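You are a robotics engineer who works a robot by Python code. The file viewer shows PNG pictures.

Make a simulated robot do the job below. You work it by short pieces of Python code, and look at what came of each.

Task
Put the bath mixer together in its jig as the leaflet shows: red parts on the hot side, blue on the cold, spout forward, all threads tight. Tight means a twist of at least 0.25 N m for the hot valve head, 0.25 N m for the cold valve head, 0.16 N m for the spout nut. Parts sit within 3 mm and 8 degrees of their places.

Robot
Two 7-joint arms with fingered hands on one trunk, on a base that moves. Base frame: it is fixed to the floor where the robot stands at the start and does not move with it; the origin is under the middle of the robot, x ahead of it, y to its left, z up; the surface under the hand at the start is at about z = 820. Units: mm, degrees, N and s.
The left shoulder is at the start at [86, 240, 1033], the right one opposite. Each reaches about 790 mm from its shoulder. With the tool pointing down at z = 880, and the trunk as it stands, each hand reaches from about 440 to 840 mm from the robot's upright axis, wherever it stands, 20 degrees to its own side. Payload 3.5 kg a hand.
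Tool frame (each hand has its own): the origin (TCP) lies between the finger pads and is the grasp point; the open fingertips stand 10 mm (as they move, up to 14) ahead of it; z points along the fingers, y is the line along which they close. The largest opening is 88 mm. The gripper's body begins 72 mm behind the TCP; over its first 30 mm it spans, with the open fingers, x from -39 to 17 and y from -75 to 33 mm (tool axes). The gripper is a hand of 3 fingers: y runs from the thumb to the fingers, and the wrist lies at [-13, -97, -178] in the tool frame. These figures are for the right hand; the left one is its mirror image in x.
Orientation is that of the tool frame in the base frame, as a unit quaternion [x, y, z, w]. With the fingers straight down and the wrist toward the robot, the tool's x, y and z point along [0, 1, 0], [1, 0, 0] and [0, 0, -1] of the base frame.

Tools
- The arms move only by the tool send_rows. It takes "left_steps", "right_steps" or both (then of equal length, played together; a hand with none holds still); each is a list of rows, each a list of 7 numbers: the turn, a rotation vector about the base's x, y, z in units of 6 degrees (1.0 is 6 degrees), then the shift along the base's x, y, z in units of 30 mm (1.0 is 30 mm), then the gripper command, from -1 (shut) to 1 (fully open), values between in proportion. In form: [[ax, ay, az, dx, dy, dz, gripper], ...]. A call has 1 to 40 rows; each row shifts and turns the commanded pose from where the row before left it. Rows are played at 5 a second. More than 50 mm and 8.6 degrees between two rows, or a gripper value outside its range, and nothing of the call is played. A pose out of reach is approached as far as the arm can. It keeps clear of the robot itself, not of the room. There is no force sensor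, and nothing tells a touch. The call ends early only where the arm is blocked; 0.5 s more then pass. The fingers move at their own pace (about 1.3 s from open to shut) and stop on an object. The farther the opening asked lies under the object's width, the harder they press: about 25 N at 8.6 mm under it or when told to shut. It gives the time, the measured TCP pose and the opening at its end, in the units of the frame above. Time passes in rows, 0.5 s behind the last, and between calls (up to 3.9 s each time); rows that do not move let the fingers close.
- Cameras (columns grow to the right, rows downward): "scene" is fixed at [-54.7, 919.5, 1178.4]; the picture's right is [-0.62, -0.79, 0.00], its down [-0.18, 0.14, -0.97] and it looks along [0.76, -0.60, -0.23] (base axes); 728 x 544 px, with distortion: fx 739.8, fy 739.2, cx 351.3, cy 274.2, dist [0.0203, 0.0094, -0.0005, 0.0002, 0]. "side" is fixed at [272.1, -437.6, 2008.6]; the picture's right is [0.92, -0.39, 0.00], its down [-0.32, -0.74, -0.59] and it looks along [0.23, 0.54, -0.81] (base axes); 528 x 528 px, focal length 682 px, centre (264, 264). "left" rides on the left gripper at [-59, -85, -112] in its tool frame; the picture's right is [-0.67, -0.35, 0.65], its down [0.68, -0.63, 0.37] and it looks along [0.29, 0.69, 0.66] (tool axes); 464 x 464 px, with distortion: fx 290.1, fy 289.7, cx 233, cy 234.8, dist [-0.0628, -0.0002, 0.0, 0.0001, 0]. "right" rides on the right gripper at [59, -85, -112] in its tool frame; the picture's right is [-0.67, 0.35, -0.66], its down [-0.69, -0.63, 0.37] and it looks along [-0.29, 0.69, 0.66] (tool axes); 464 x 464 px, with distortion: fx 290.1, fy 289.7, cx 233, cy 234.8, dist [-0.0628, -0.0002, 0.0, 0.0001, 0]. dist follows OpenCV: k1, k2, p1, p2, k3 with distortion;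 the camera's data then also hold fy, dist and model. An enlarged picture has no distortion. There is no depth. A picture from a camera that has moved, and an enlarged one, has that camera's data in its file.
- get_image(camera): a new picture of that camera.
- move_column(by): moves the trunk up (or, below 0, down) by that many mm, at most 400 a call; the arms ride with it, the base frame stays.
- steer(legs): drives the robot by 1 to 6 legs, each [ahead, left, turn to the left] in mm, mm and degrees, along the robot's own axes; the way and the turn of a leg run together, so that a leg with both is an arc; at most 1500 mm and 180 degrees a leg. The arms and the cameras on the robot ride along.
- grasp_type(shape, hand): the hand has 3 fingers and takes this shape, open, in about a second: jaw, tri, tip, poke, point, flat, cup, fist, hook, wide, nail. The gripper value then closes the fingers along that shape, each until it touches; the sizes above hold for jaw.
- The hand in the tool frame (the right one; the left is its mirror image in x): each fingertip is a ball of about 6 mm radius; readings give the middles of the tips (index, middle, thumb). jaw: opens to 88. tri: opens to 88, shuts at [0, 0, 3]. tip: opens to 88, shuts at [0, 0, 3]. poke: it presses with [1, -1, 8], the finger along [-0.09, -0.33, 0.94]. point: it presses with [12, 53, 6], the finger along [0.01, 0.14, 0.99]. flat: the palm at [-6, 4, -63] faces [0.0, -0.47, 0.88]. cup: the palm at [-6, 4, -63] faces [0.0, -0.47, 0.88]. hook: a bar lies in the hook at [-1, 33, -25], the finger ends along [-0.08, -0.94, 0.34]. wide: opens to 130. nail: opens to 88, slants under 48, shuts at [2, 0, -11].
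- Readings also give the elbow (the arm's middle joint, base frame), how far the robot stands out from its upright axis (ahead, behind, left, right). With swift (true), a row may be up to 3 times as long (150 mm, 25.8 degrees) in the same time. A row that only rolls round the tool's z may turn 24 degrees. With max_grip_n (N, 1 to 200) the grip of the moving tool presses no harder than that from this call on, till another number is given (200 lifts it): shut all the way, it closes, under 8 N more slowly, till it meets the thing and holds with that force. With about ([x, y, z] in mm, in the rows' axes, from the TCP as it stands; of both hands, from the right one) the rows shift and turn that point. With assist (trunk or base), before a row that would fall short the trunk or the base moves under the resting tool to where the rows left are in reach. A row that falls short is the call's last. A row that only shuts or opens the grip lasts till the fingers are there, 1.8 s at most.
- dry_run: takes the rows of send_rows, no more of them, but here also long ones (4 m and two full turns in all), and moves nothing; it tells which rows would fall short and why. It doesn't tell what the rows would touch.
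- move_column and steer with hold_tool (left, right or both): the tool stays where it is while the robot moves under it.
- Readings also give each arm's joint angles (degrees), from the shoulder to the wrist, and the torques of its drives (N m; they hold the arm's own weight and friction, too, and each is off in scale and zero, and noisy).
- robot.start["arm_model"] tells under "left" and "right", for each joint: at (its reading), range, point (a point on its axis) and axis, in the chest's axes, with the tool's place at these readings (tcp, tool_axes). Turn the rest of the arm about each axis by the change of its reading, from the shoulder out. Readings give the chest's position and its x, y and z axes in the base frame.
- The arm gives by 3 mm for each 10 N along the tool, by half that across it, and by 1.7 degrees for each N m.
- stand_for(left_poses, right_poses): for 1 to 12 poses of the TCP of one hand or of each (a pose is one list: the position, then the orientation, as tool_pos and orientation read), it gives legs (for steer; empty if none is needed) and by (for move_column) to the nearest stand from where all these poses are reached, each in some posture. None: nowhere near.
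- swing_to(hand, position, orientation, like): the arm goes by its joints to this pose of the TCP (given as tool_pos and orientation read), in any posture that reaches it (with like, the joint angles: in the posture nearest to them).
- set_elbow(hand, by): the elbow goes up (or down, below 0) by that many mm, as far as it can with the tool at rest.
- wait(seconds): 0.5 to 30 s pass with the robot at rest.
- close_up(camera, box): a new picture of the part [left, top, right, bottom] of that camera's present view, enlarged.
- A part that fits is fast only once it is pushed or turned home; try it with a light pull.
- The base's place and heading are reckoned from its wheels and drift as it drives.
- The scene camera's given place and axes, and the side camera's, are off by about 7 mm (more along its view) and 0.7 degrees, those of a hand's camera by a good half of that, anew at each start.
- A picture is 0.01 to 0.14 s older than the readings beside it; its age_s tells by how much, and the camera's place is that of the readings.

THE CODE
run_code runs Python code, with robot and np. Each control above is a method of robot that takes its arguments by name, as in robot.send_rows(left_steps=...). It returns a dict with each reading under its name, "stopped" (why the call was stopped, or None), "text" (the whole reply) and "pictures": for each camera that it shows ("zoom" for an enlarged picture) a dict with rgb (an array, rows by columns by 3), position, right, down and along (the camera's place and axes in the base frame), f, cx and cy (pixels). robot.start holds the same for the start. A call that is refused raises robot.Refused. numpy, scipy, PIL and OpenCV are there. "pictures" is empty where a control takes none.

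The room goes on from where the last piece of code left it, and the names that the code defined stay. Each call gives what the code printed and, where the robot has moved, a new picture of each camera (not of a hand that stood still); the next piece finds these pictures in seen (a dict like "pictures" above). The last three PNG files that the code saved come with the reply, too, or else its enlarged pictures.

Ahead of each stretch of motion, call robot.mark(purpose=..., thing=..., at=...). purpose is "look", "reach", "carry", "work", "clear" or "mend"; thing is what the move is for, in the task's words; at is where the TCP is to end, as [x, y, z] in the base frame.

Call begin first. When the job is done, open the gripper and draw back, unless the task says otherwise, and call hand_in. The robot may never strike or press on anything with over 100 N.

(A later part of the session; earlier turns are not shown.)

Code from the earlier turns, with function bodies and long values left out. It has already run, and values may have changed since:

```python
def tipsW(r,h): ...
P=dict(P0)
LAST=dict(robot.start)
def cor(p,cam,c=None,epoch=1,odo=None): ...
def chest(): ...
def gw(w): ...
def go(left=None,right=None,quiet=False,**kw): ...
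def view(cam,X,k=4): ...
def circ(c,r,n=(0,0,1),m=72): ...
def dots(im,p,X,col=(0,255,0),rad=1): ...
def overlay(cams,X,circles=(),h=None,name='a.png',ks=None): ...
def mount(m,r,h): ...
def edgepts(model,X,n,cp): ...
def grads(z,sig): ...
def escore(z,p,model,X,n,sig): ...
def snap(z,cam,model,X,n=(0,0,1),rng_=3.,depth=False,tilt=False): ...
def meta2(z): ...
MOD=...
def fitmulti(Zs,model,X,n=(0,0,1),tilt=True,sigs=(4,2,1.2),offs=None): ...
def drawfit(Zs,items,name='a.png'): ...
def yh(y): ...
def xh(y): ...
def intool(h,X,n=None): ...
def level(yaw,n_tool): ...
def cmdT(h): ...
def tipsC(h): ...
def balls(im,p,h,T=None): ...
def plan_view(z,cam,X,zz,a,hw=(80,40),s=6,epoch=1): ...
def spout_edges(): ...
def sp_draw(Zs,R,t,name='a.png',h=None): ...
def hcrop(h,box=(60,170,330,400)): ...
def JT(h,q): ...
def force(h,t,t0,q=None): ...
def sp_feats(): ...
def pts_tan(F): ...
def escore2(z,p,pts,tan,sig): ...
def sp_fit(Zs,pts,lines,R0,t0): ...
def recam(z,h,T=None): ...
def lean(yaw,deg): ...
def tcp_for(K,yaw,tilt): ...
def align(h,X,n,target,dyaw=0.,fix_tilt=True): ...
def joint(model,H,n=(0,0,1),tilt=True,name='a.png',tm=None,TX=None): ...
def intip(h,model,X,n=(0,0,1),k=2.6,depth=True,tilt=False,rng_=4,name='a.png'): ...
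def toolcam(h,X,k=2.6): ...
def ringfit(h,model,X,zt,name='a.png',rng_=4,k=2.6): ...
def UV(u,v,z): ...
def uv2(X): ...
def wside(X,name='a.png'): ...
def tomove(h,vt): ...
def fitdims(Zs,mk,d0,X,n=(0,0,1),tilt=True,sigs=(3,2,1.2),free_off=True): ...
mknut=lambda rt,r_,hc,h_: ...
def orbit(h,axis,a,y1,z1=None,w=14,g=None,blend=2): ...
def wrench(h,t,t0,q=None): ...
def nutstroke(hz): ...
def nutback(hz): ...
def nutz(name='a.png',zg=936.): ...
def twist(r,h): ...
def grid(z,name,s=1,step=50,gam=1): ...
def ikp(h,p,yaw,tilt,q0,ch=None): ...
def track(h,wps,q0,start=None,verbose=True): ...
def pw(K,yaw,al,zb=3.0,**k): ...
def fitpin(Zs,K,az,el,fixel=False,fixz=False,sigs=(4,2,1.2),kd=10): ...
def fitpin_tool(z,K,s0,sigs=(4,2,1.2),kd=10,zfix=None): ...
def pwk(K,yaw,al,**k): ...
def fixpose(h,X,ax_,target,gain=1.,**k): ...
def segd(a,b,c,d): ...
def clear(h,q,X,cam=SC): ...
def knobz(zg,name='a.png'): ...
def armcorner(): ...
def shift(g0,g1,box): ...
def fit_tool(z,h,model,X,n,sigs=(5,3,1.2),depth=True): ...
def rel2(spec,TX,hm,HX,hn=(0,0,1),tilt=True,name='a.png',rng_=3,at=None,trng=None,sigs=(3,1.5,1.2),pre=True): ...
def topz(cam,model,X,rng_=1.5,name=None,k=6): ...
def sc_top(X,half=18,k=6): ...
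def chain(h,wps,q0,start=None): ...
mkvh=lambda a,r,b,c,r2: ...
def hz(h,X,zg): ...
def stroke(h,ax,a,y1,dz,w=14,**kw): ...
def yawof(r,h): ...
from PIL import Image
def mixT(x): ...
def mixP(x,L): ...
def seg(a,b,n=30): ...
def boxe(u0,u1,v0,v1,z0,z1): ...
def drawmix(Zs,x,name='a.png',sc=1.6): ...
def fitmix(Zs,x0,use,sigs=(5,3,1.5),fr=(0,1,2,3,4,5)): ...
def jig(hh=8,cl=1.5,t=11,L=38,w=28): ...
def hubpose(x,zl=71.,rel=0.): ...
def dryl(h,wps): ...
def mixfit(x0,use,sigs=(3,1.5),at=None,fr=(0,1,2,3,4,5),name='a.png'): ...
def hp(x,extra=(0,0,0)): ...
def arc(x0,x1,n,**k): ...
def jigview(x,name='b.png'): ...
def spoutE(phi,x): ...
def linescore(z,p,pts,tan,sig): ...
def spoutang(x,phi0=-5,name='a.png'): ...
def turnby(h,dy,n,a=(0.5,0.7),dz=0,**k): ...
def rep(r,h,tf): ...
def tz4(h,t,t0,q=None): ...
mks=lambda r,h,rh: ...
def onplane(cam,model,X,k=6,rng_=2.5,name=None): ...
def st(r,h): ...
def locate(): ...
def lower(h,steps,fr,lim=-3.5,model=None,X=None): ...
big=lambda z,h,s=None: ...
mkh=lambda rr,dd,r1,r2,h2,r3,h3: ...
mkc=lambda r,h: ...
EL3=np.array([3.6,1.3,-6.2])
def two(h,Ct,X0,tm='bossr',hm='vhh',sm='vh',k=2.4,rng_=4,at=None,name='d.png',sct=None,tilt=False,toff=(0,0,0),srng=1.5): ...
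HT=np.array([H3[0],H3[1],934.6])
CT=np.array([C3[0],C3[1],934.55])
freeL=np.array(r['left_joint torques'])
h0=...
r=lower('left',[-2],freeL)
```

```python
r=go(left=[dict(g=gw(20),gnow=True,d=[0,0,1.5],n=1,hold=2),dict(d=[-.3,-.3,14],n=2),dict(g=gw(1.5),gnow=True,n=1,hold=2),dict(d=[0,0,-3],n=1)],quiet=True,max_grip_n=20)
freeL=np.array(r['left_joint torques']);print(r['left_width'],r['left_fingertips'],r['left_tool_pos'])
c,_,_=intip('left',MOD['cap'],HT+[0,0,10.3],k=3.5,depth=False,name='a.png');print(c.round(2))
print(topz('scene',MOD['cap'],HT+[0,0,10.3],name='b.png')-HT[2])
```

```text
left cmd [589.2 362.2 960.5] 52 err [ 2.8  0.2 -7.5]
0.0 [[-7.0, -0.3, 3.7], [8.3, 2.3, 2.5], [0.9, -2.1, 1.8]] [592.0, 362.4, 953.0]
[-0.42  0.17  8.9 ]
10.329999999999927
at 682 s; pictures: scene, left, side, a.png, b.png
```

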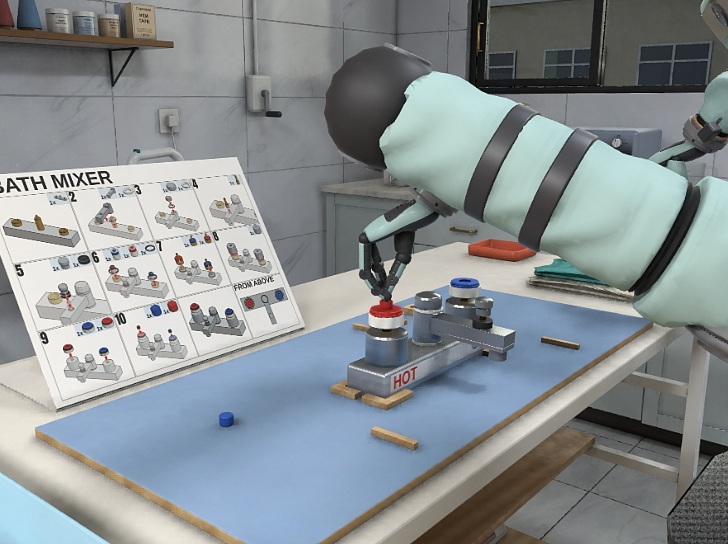

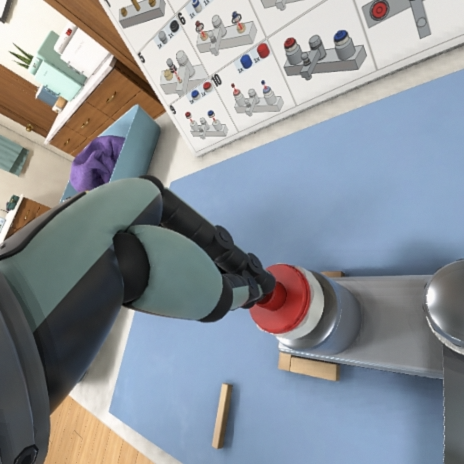

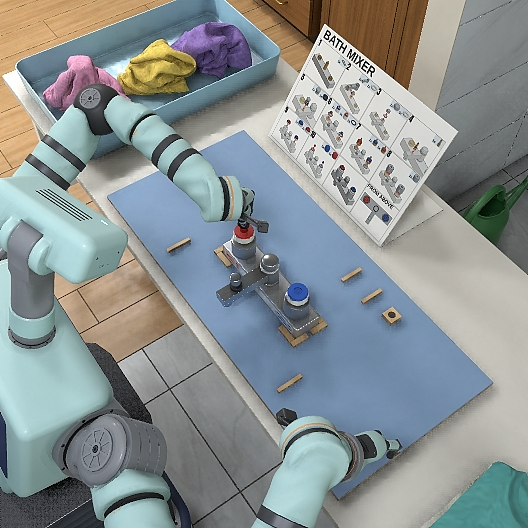

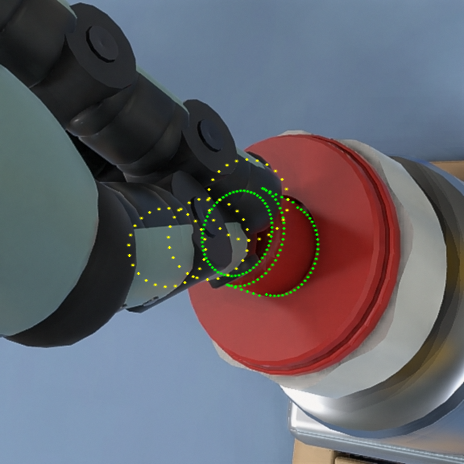

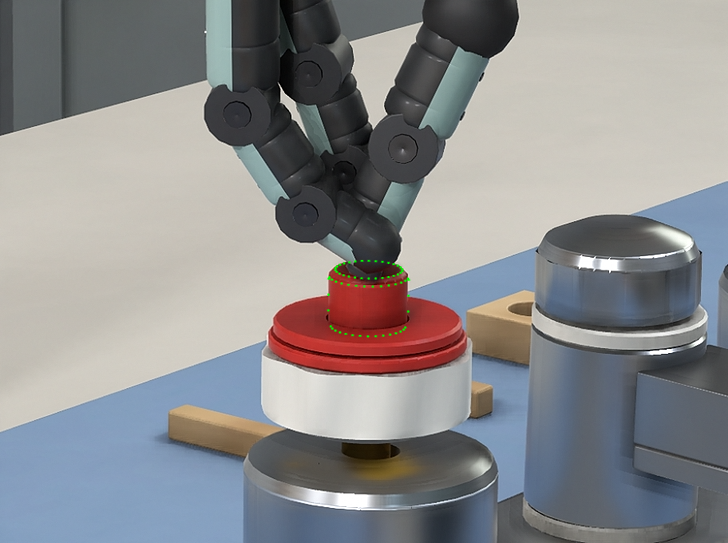

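```python
for dz in(-5,-3.5):
    r=lower('left',[dz],freeL)
    print(topz('scene',MOD['cap'],HT+[0,0,9.3],name='b.png')-HT[2],r['left_fingertips'],r['left_tool_pos'])
    F=force('left',r['left_joint torques'],freeL)
    if np.linalg.norm(F[:2])>9: break
z=view('scene',HT+[0,0,8.6],6);Image.fromarray(z['rgb']).save('a.png')
```

```text
left cmd [589.2 362.2 955.5] 52 err [ 3.1 -0.3 -4. ]
   F [-1.8  0.5 -3.9]
9.449999999999932 [[-8.4, -0.3, 2.5], [6.9, -1.2, 1.5], [-1.8, 4.2, 0.1]] [592.3, 361.9, 951.5]
    left cmd [589.2 362.2 952. ] 52 err [ 3.4 -0.1 -0.2]
   F [-5.9  2.4 -7.8]
9.009999999999991 [[-7.2, -0.5, 3.3], [9.2, -1.6, 0.2], [-0.6, 3.1, 0.6]] [592.6, 362.1, 951.8]
at 686 s; pictures: scene, side, b.png, a.png
```

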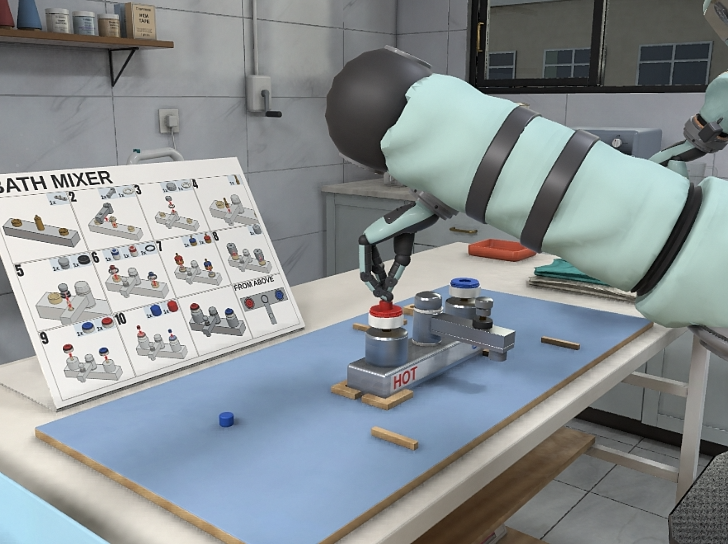

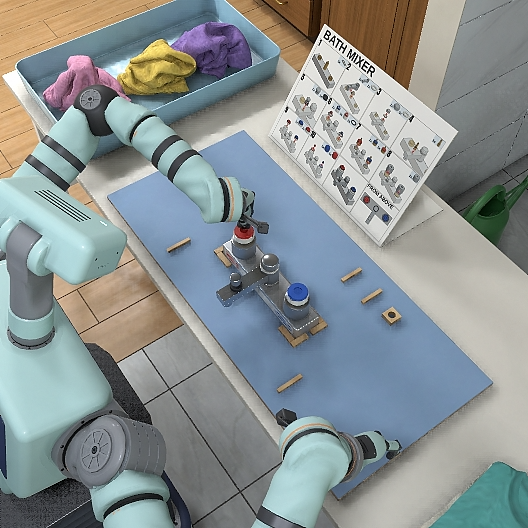

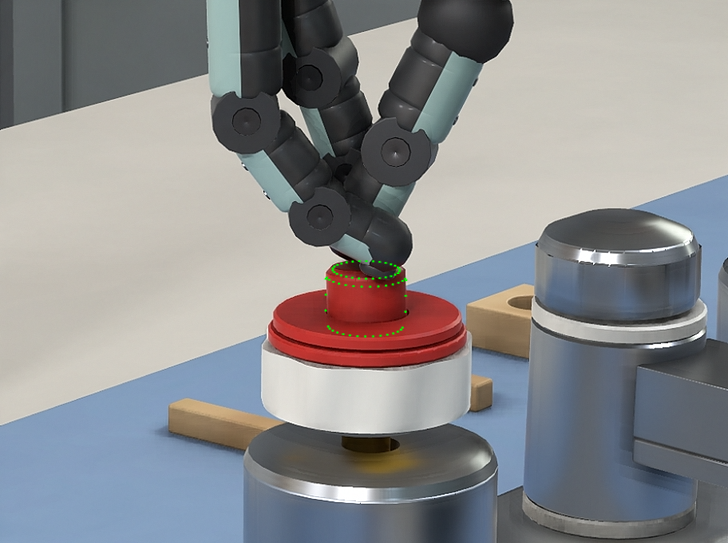

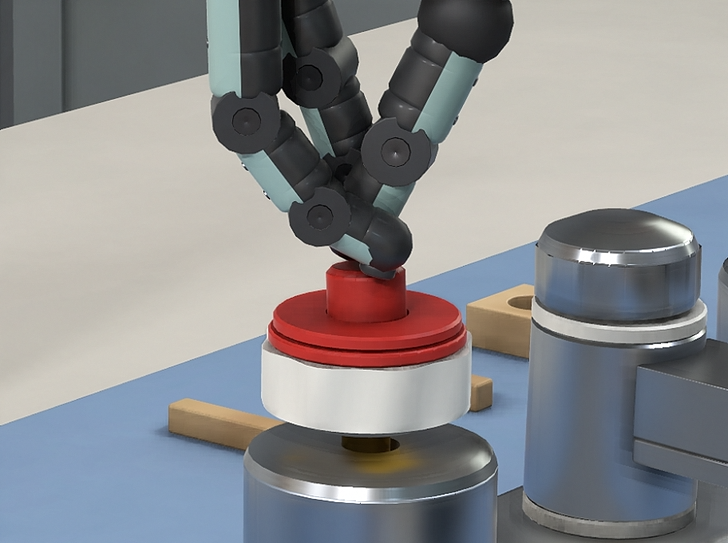

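```python
for d in([1.8,-.7,-3],[1.2,-.4,-3]):
    r=lower('left',[d],freeL)
    print(topz('scene',MOD['cap'],HT+[0,0,9.0],name='b.png')-HT[2],r['left_fingertips'],r['left_tool_pos'])
    F=force('left',r['left_joint torques'],freeL)
    if np.linalg.norm(F[:2])>9 or F[2]<-18: break
z=view('scene',HT+[0,0,8.6],6);Image.fromarray(z['rgb']).save('a.png')
```

```text
left cmd [591.  361.5 949. ] 52 err [ 2.4 -0.2  1.5]
   F [ -3.6   1.6 -12. ]
8.699999999999932 [[-8.3, 1.2, 3.3], [8.5, -0.6, 0.7], [-0.3, 2.8, -0.3]] [593.4, 361.3, 950.5]
    left cmd [592.2 361.1 946. ] 52 err [1.3 0.2 4.4]
   F [  0.7  -0.1 -17.9]
8.759999999999991 [[-8.3, 1.2, 3.3], [8.5, -0.6, 0.7], [-0.3, 2.8, -0.3]] [593.5, 361.3, 950.4]
at 688 s; pictures: scene, side, b.png, a.png
```

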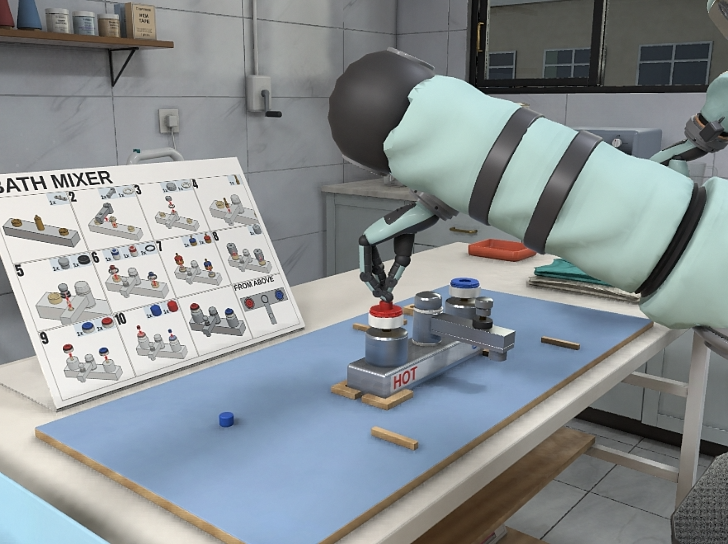

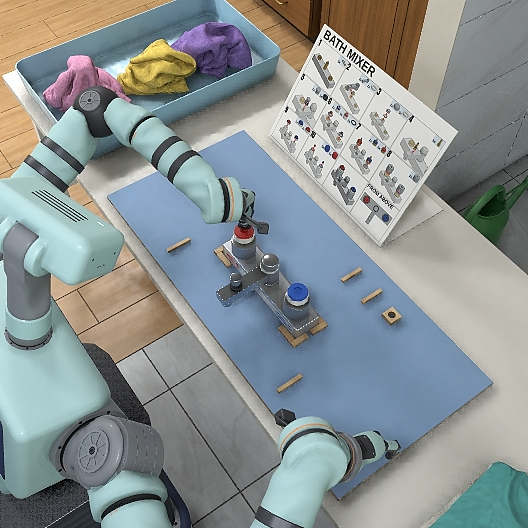

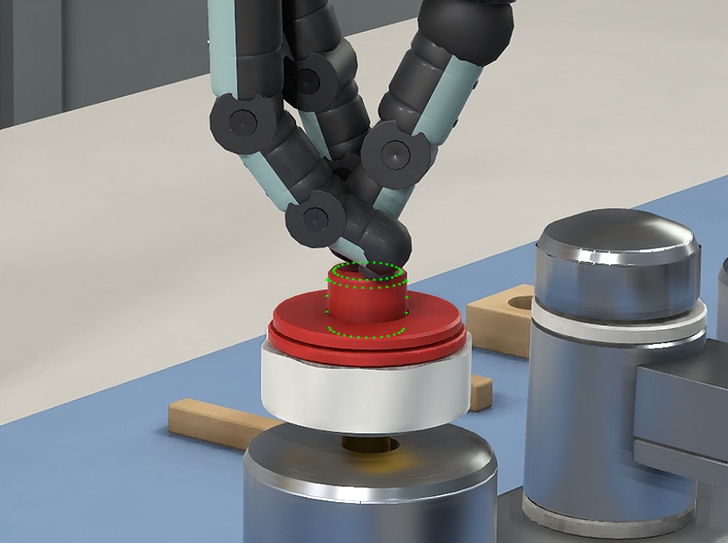

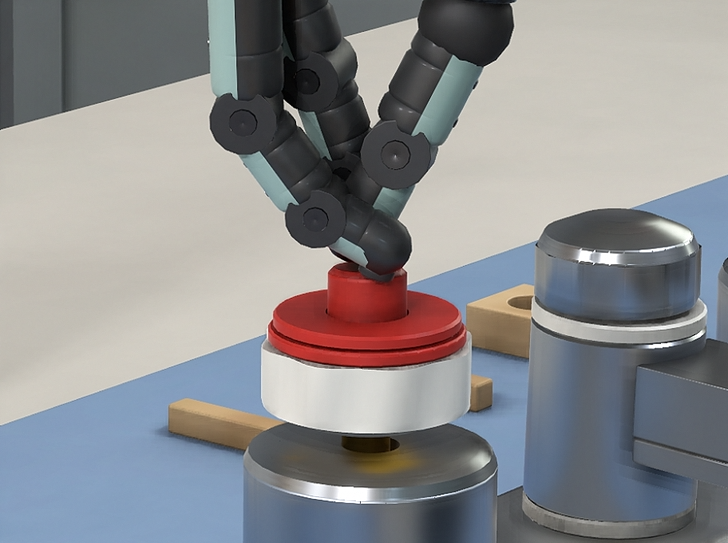

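```python
r=go(left=[dict(p=[589.4,362.2,956],n=2),dict(p=[589.4,362.2,964],n=1),dict(g=gw(23),gnow=True,n=1,hold=2),dict(p=[589.2,362.1,950.6],n=3)],quiet=True);print(r['left_width'],r['left_fingertips'],r['left_tool_pos'])
freeL=np.array(r['left_joint torques'])
X=two('left',HT,HT+[0,0,8.8],tm='hdlh',hm='cap',sm='cap',sct='hdl',k=3,at=HT+[0,0,6],rng_=2,tilt=True)
c,_,_=intip('left',MOD['cap'],X,k=3.5,depth=False,name=None);print(c.round(2))
print(topz('scene',MOD['cap'],HT+[0,0,8.8])-HT[2], topz('scene',MOD['hdl'],HT))
```

```text
left cmd [589.2 362.1 950.6] 52 err [ 3.1  0.4 -7.1]
21.6 [[-6.6, 18.1, 3.8], [7.9, 17.2, 2.9], [-0.8, -18.3, 2.7]] [592.3, 362.5, 943.5]
oh [ 0.26 -0.85 -0.67] os [-0.09 -0.06 -0.11] held-target [-0.45  0.32  9.27] res [-0.03  0.03 -0.03 -0.02] tilts [-2.3  1.5] [-1.7  2.2]
[-0.35  0.3   0.52]
9.299999999999955 934.49
at 691 s; pictures: scene, left, side, d.png
```

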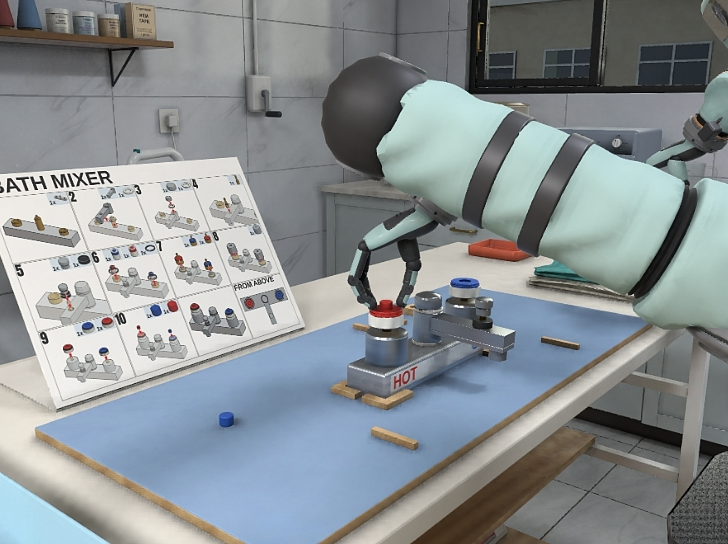

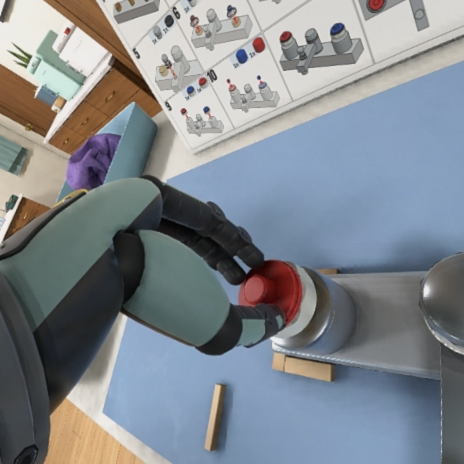

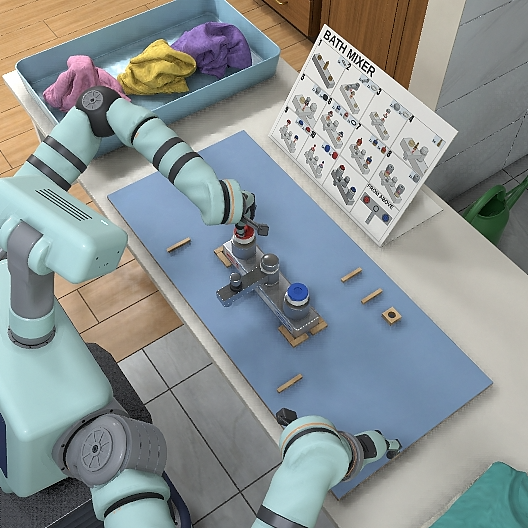

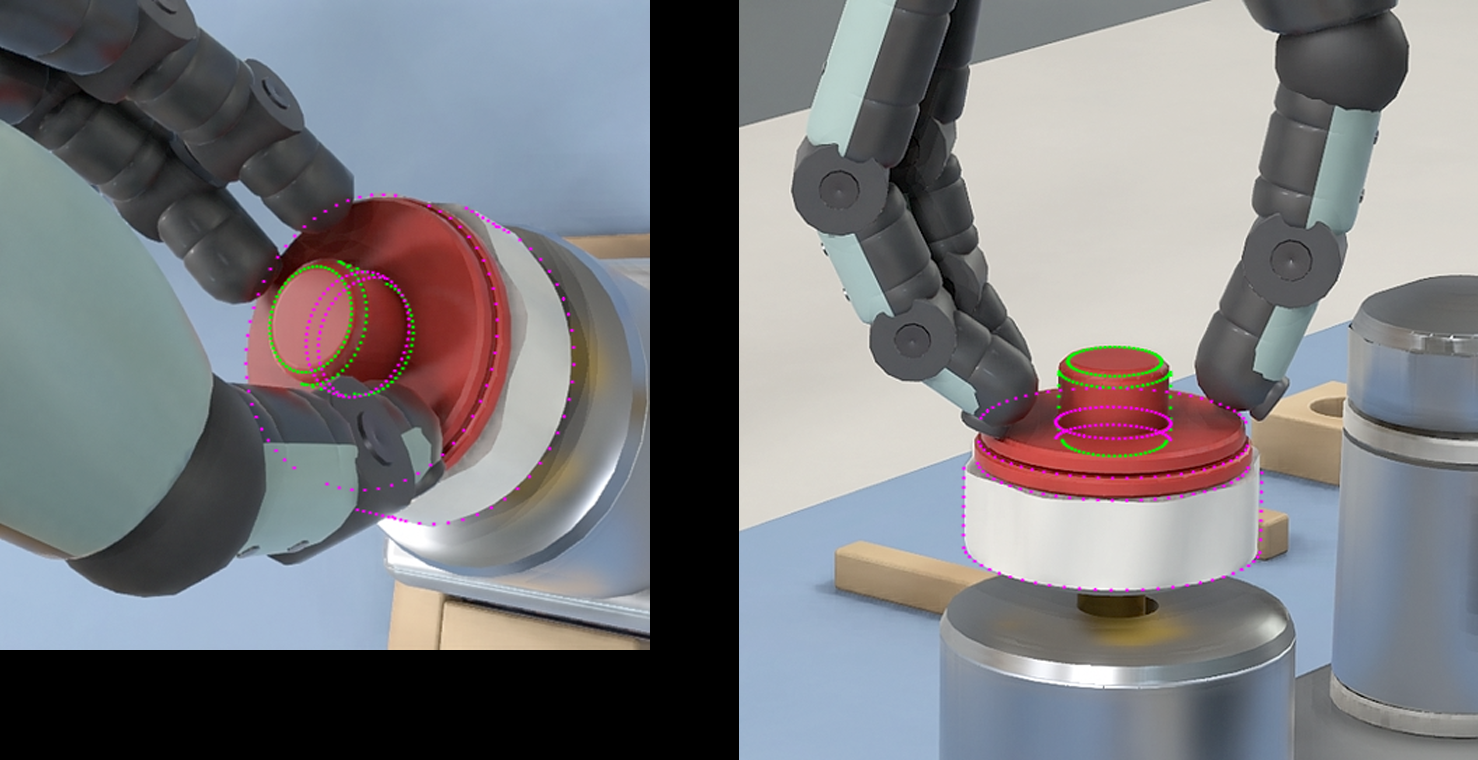

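```python
r=go(left=[dict(g=-1,gnow=True,d=[0,0,.6],n=1,hold=4)],quiet=True,max_grip_n=4.5)
def rep(r,h0=9.3):
    F=force('left',r['left_joint torques'],freeL);t=topz('scene',MOD['cap'],HT+[0,0,h0],name='a.png')-HT[2]
    print('   w',r['left_width'],r['left_fingertips'],r['left_tool_pos'],'F',F.round(1),'top',round(t,2));return F,t
F,t=rep(r)
for i in range(3):
    if F[2]>1.8 or t>9.65: break
    r=go(left=[dict(d=[0,0,1.0],n=1)],quiet=True);F,t=rep(r)
```

```text
left cmd [589.2 362.1 951.2] 52 err [ 3.4  0.7 -7.3]
   w 11.3 [[-7.6, 11.7, 3.0], [7.1, 9.0, 3.6], [-0.1, -12.2, 2.8]] [592.6, 362.8, 943.9] F [ 3.5  0.6 -1. ] top 9.29
    left cmd [589.2 362.1 952.2] 52 err [ 2.1  0.8 -7.1]
   w 11.4 [[-7.6, 11.7, 3.0], [7.1, 9.0, 3.6], [0.0, -13.0, 3.5]] [591.3, 362.9, 945.1] F [4.5 0.1 0.6] top 9.31
    left cmd [589.2 362.1 953.2] 52 err [ 2.1  2.  -6.9]
   w 12.0 [[-7.1, 11.3, 2.7], [6.2, 8.9, 3.1], [0.0, -11.0, 1.3]] [591.3, 364.1, 946.3] F [ 4.2  0.1 -2. ] top 9.36
    left cmd [589.2 362.1 954.2] 52 err [ 1.9  2.  -7.9]
   w 11.0 [[-7.1, 11.3, 2.7], [6.2, 8.9, 3.1], [0.0, -11.0, 1.3]] [591.1, 364.1, 946.3] F [ 1.5  0.5 -1.7] top 9.3
at 694 s; pictures: scene, left, side, a.png
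```

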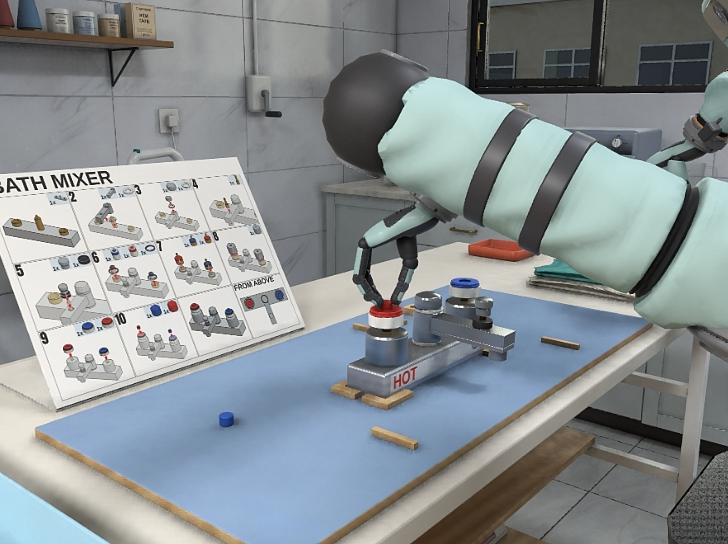

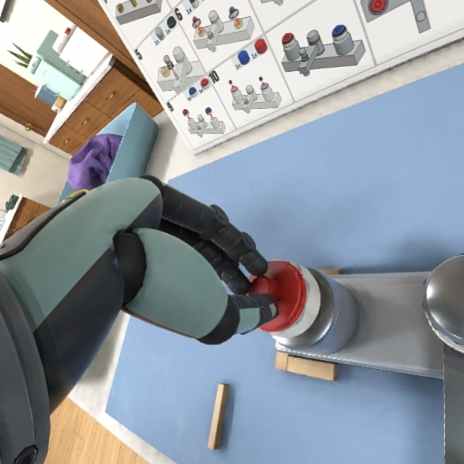

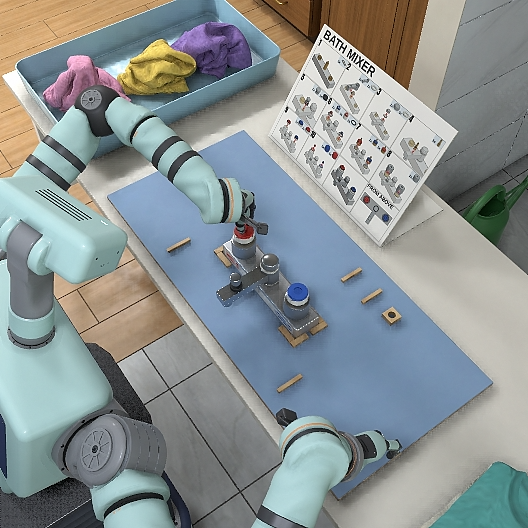

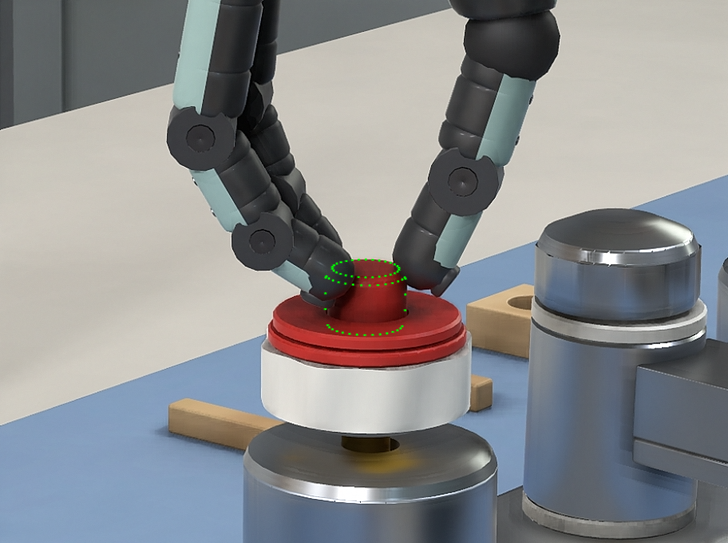

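```python
robot.mark(purpose='clear',thing='red cap',at=[589.2,362.1,956])
r=go(left=[dict(g=gw(32),gnow=True,n=1,hold=1),dict(d=[0,0,2],n=1)],quiet=True);print(r['left_width'])
X=two('left',HT,HT+[0,0,8.8],tm='hdlh',hm='cap',sm='cap',sct='hdl',k=3,at=HT+[0,0,6],rng_=2,tilt=True)
print(topz('scene',MOD['cap'],HT+[0,0,8.8])-HT[2], topz('scene',MOD['hdl'],HT))
XB=onplane('scene',MOD['cap'],np.array(P['capB']));print(XB)
```

```text
left cmd [589.2 362.1 956.2] 52 err [ 2.3  2.5 -6.9]
32.9
oh [-0.48 -0.47 -0.39] os [-0.11 -0.08 -0.1 ] held-target [-0.01  0.26  9.37] res [-0.21  0.26 -0.29 -0.17] tilts [ 0.8 -0.1] [-2.1  0.9]
9.259999999999991 934.48
[618.97 567.4  845.3 ]
at 696 s; pictures: scene, left, side, d.png
```

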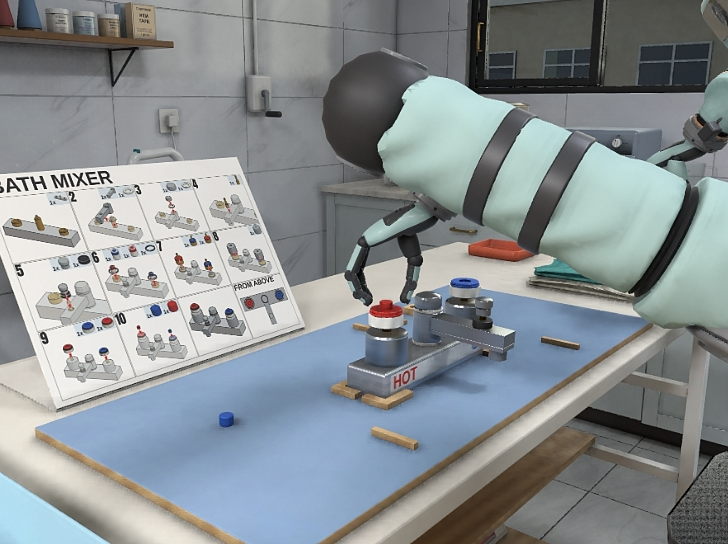

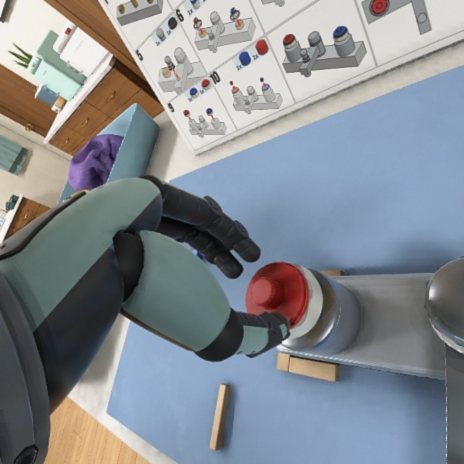

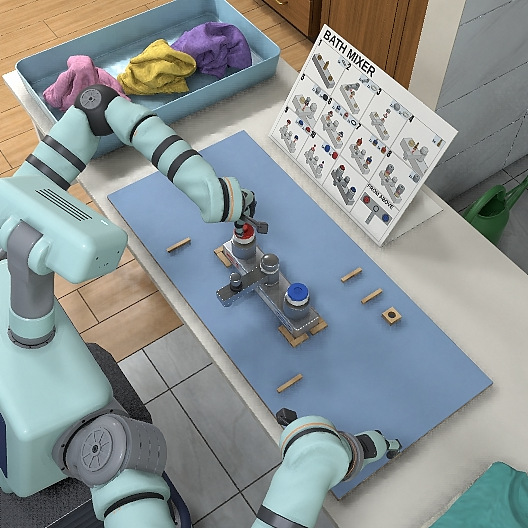

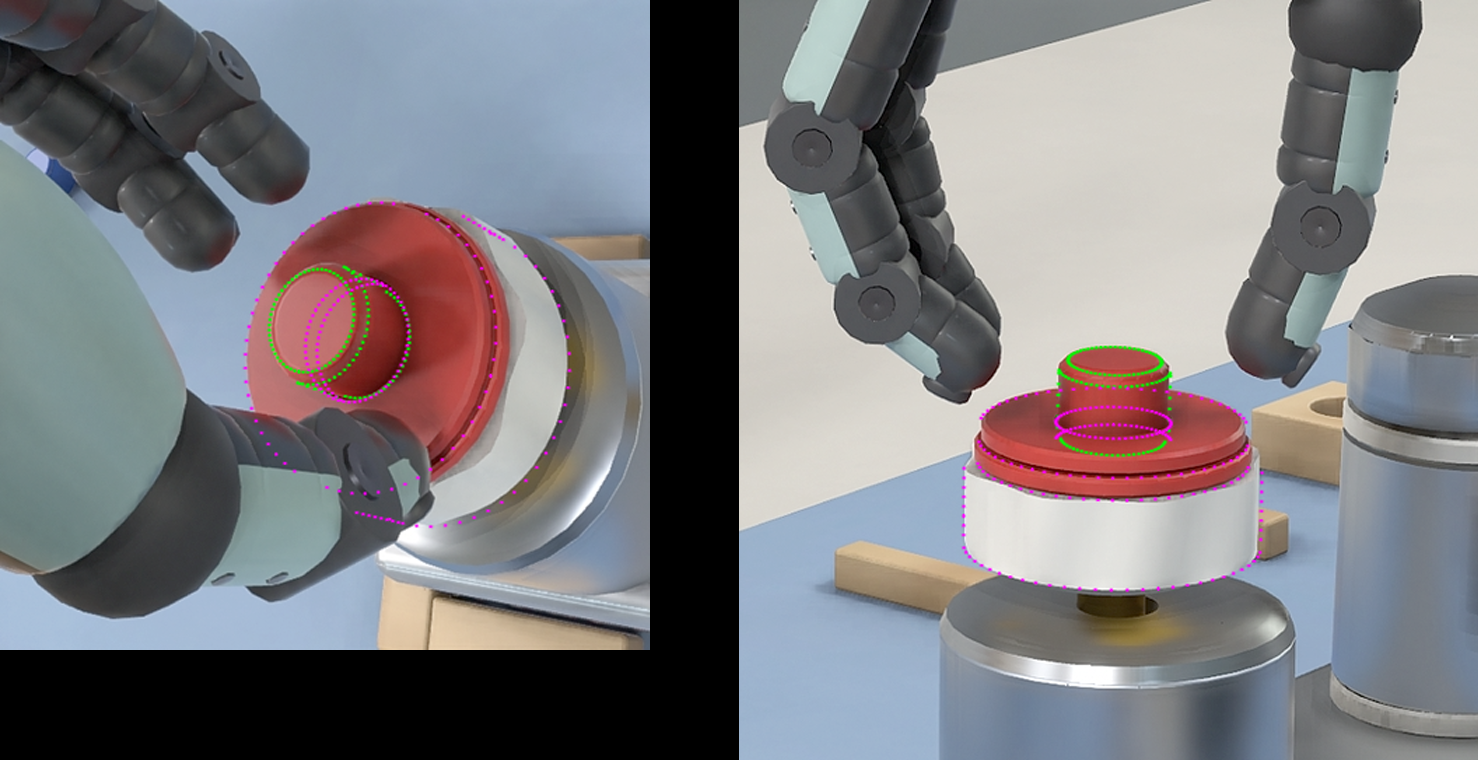

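```python
pb=np.array([XB[0],XB[1],860])-EL3
w=[dict(d=[2,8,20],n=1,via=True),dict(p=[605,470,955],via=True),dict(p=pb+[-2,-8,30],via=True),dict(p=pb,n=2)]
dryl('left',w)
robot.mark(purpose='reach',thing='blue cap',at=[float(v) for v in pb-[0,0,14]])
r=go(left=w,quiet=True);freeL=np.array(r['left_joint torques']);print(r['left_width'],r['left_fingertips'],r['left_tool_pos'])
c,nn,v=intip('left',MOD['cap'],XB,k=3.5,name='a.png');print(c.round(2),v.round(2))
c2,_,_=intip('left',MOD['cap'],XB,k=3.5,depth=False,name=None);print(c2.round(2))
z=view('scene',XB+[0,0,8],5);im=z['rgb'].copy();balls(im,cor(meta2(z),'scene'),'left',tipsW(LAST,'left'));Image.fromarray(im).save('b.png')
```

```text
9 every row is in reach
    left cmd [615.37 566.1  866.2 ] 52 err [ 4.03  1.8  -7.3 ]
32.9 [[-8.7, 21.8, 3.2], [7.4, 22.6, 2.5], [0.3, -23.6, 2.1]] [619.4, 567.9, 858.9]
[-0.17  1.1  15.91] [0.35 0.5  0.79]
[-1.06 -0.23 13.79]
at 699 s; pictures: scene, left, side, a.png, b.png
```

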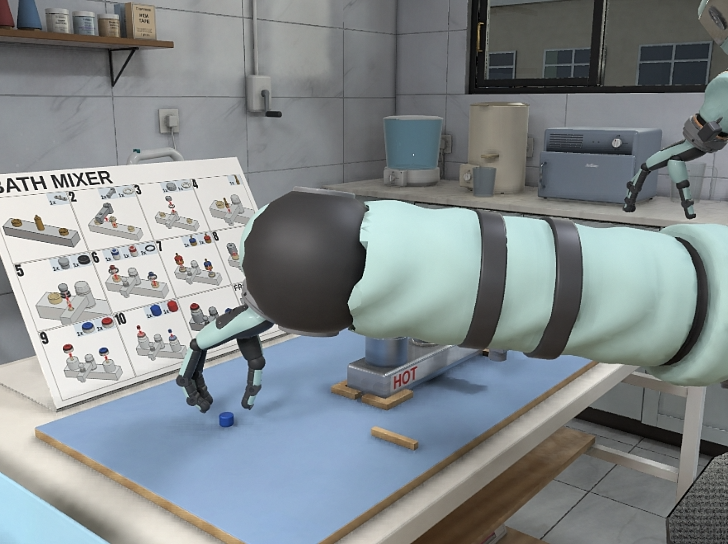

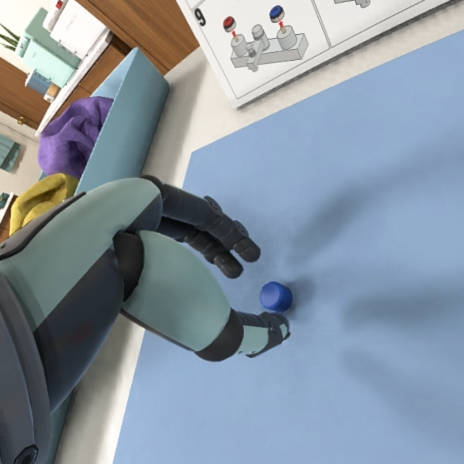

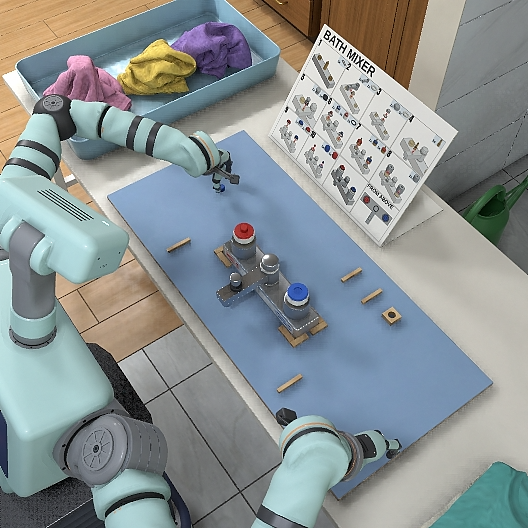

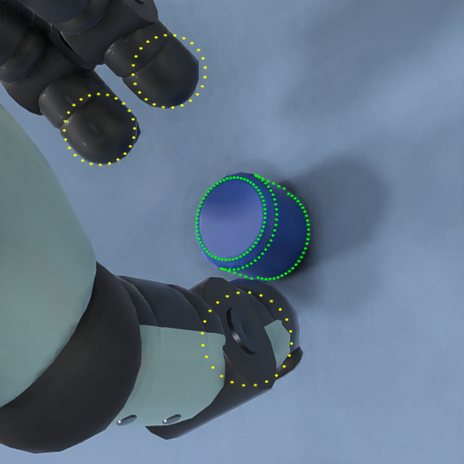

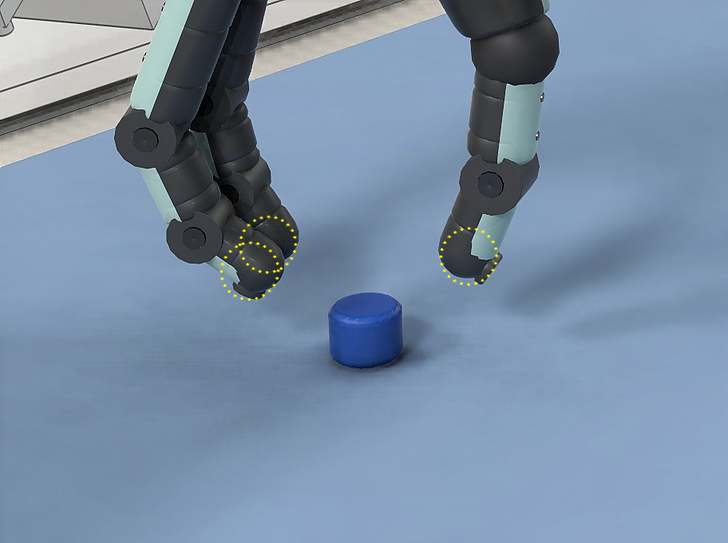

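```python
d=tomove('left',[-.4,0.2,0])+[0,0,-14.6]
r=go(left=[dict(d=d,g=gw(23),gnow=True,n=3,hold=1),dict(g=-1,gnow=True,n=1,hold=5)],quiet=True,max_grip_n=4.5)
print(r['left_width'],r['left_fingertips'],r['left_tool_pos'],force('left',r['left_joint torques'],freeL).round(1))
c2,_,_=intip('left',MOD['cap'],XB,k=3.5,depth=False,name='a.png');print(c2.round(2))
z=view('scene',XB+[0,0,4],6);Image.fromarray(z['rgb']).save('b.png')
pc_=CT+[0,0,20]-EL3
wc=[dict(d=[0,0,16],n=2,via=True),dict(p=[612,520,945],via=True),dict(p=[610,420,1000],via=True),dict(p=[622,240,1000],yaw=44,via=True),dict(p=pc_+[0,6,18],yaw=42,via=True),dict(p=pc_,n=2)]
dryl('left',wc)
```

```text
left cmd [615.81 566.01 851.6 ] 52 err [ 3.69  1.09 -5.1 ]
9.6 [[-7.8, 10.2, 2.6], [6.4, 9.2, 2.9], [0.3, -12.9, 2.4]] [619.5, 567.1, 846.5] [-0.5 -0.5  0.3]
[-0.38 -0.24  1.78]
17 every row is in reach
at 702 s; pictures: scene, left, side, a.png, b.png
```

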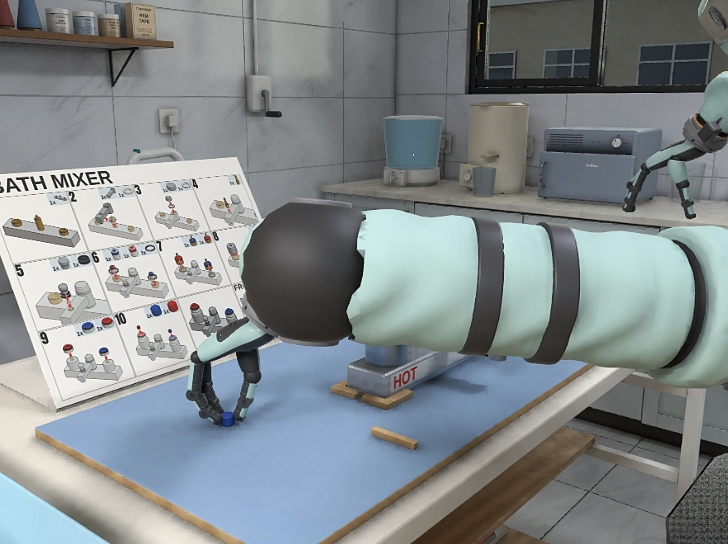

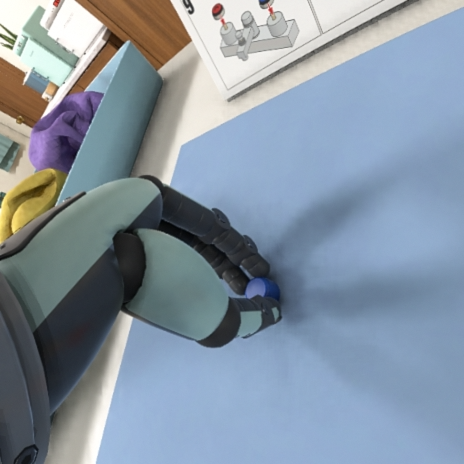

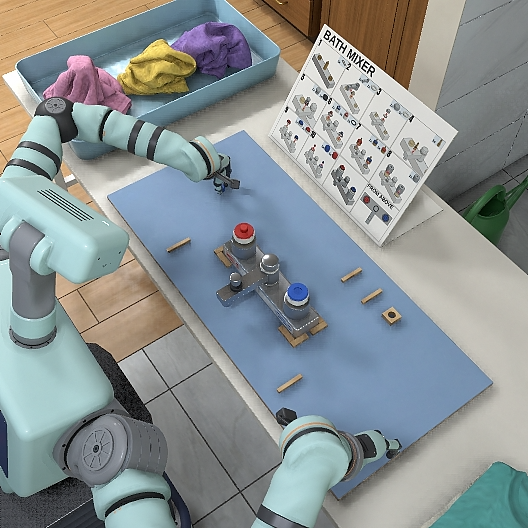

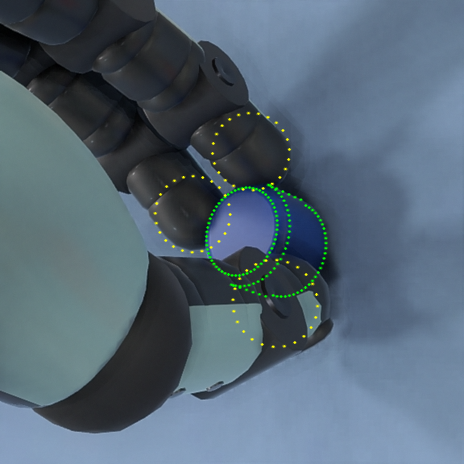

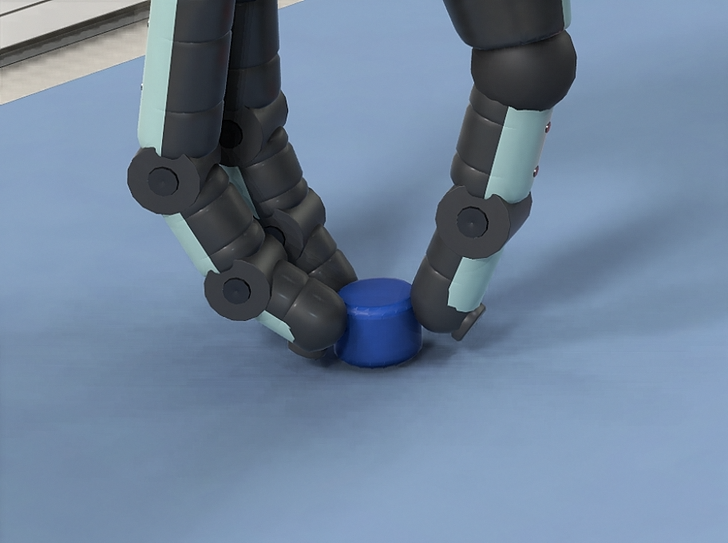

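```python
robot.mark(purpose='carry',thing='blue cap',at=[float(v) for v in pc_])
r=go(left=[dict(d=[0,0,14],n=2)],quiet=True)
c2,_,_=intip('left',MOD['cap'],np.array(r['left_tool_pos'])-[0,0,1.5],k=3.5,depth=False,name='a.png');print(c2.round(2),r['left_width'])
if c2[2]<2.6 and 6<r['left_width']<13:
    r=go(left=wc[1:],quiet=True);freeL=np.array(r['left_joint torques']);print(r['left_width'],r['left_tool_pos'])
    X=two('left',CT,CT+[0,0,19],tm='hdlh',hm='cap',sm='cap',sct='hdl',k=3,at=CT+[0,0,8])
```

```text
left cmd [615.81 566.01 865.6 ] 52 err [ 2.39 -0.11 -5.9 ]
[-0.32 -0.19  1.79] 10.4
    left cmd [626.27 185.77 960.75] 42 err [ 2.13  2.03 -7.35]
9.1 [628.4, 187.8, 953.4]
oh [-0.56 -0.26 -0.3 ] os [-0.02 -0.04  0.05] held-target [-1.05 -0.64 17.83] res [ 0.03 -0.05  0.05  0.03] tilts [0. 0.] [0. 0.]
at 706 s; pictures: scene, left, side, a.png, d.png
```

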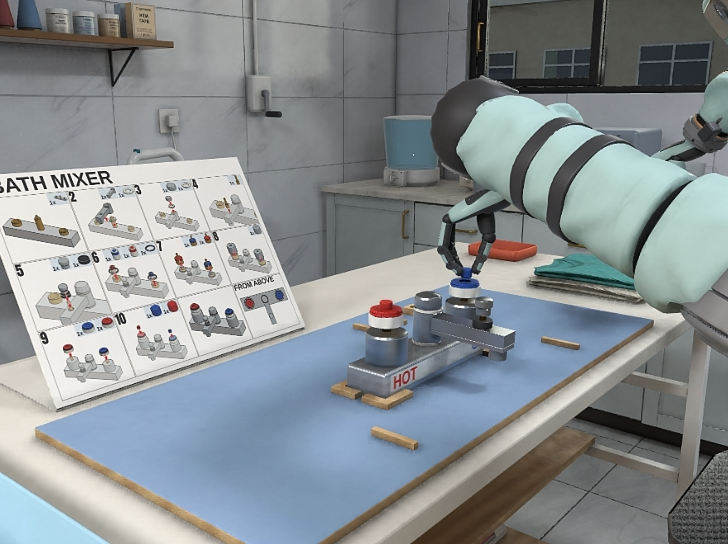

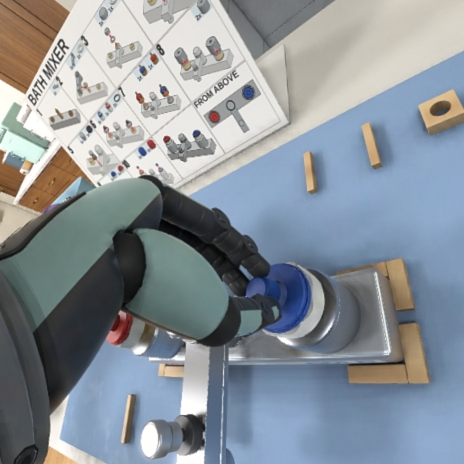

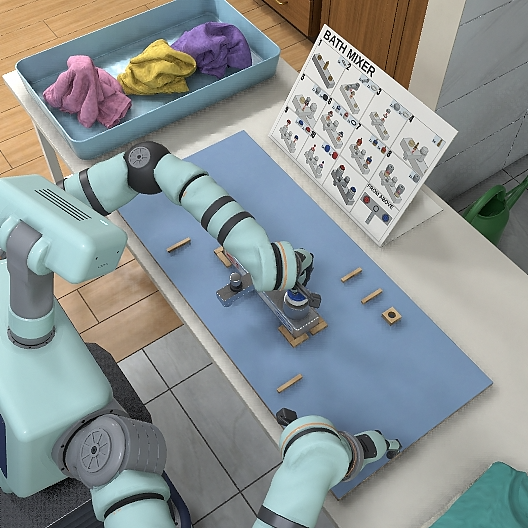

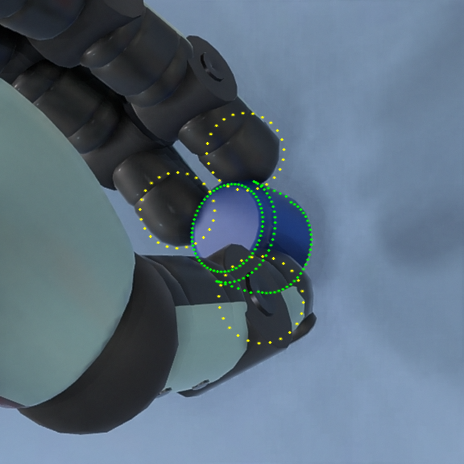

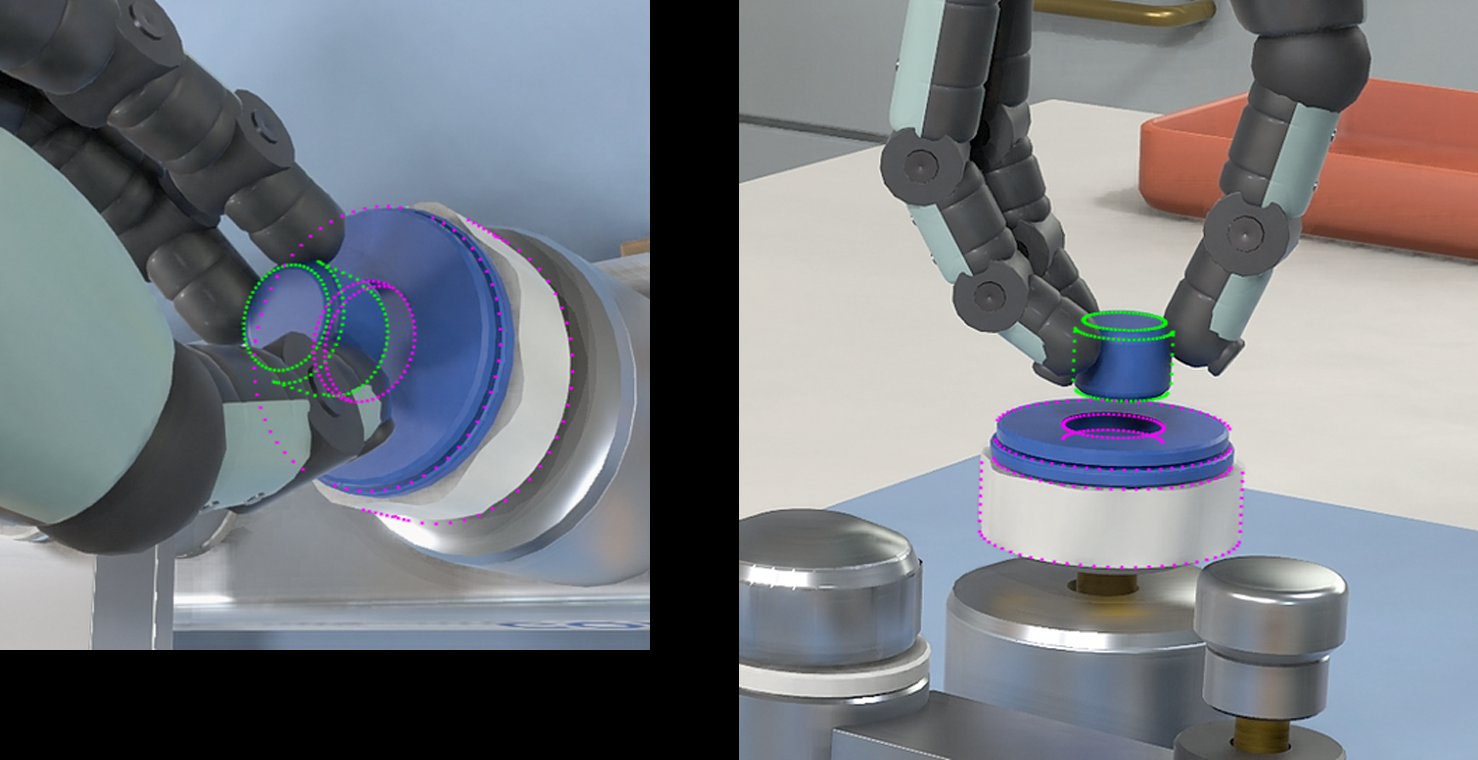

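```python
r=go(left=[dict(d=[.8,.5,-5],n=2)],quiet=True);freeL=np.array(r['left_joint torques'])
X=two('left',CT,CT+[0,0,13],tm='hdlh',hm='cap',sm='cap',sct='hdl',k=3.5,at=CT+[0,0,6],rng_=2)
```

```text
left cmd [627.07 186.27 955.75] 42 err [ 1.83  1.53 -7.45]
oh [ 0.1  -0.51 -0.37] os [-0.04 -0.04 -0.01] held-target [ 0.04  0.38 13.82] res [ 0.08 -0.12  0.12  0.08] tilts [0. 0.] [0. 0.]
at 707 s; pictures: scene, left, side, d.png
```

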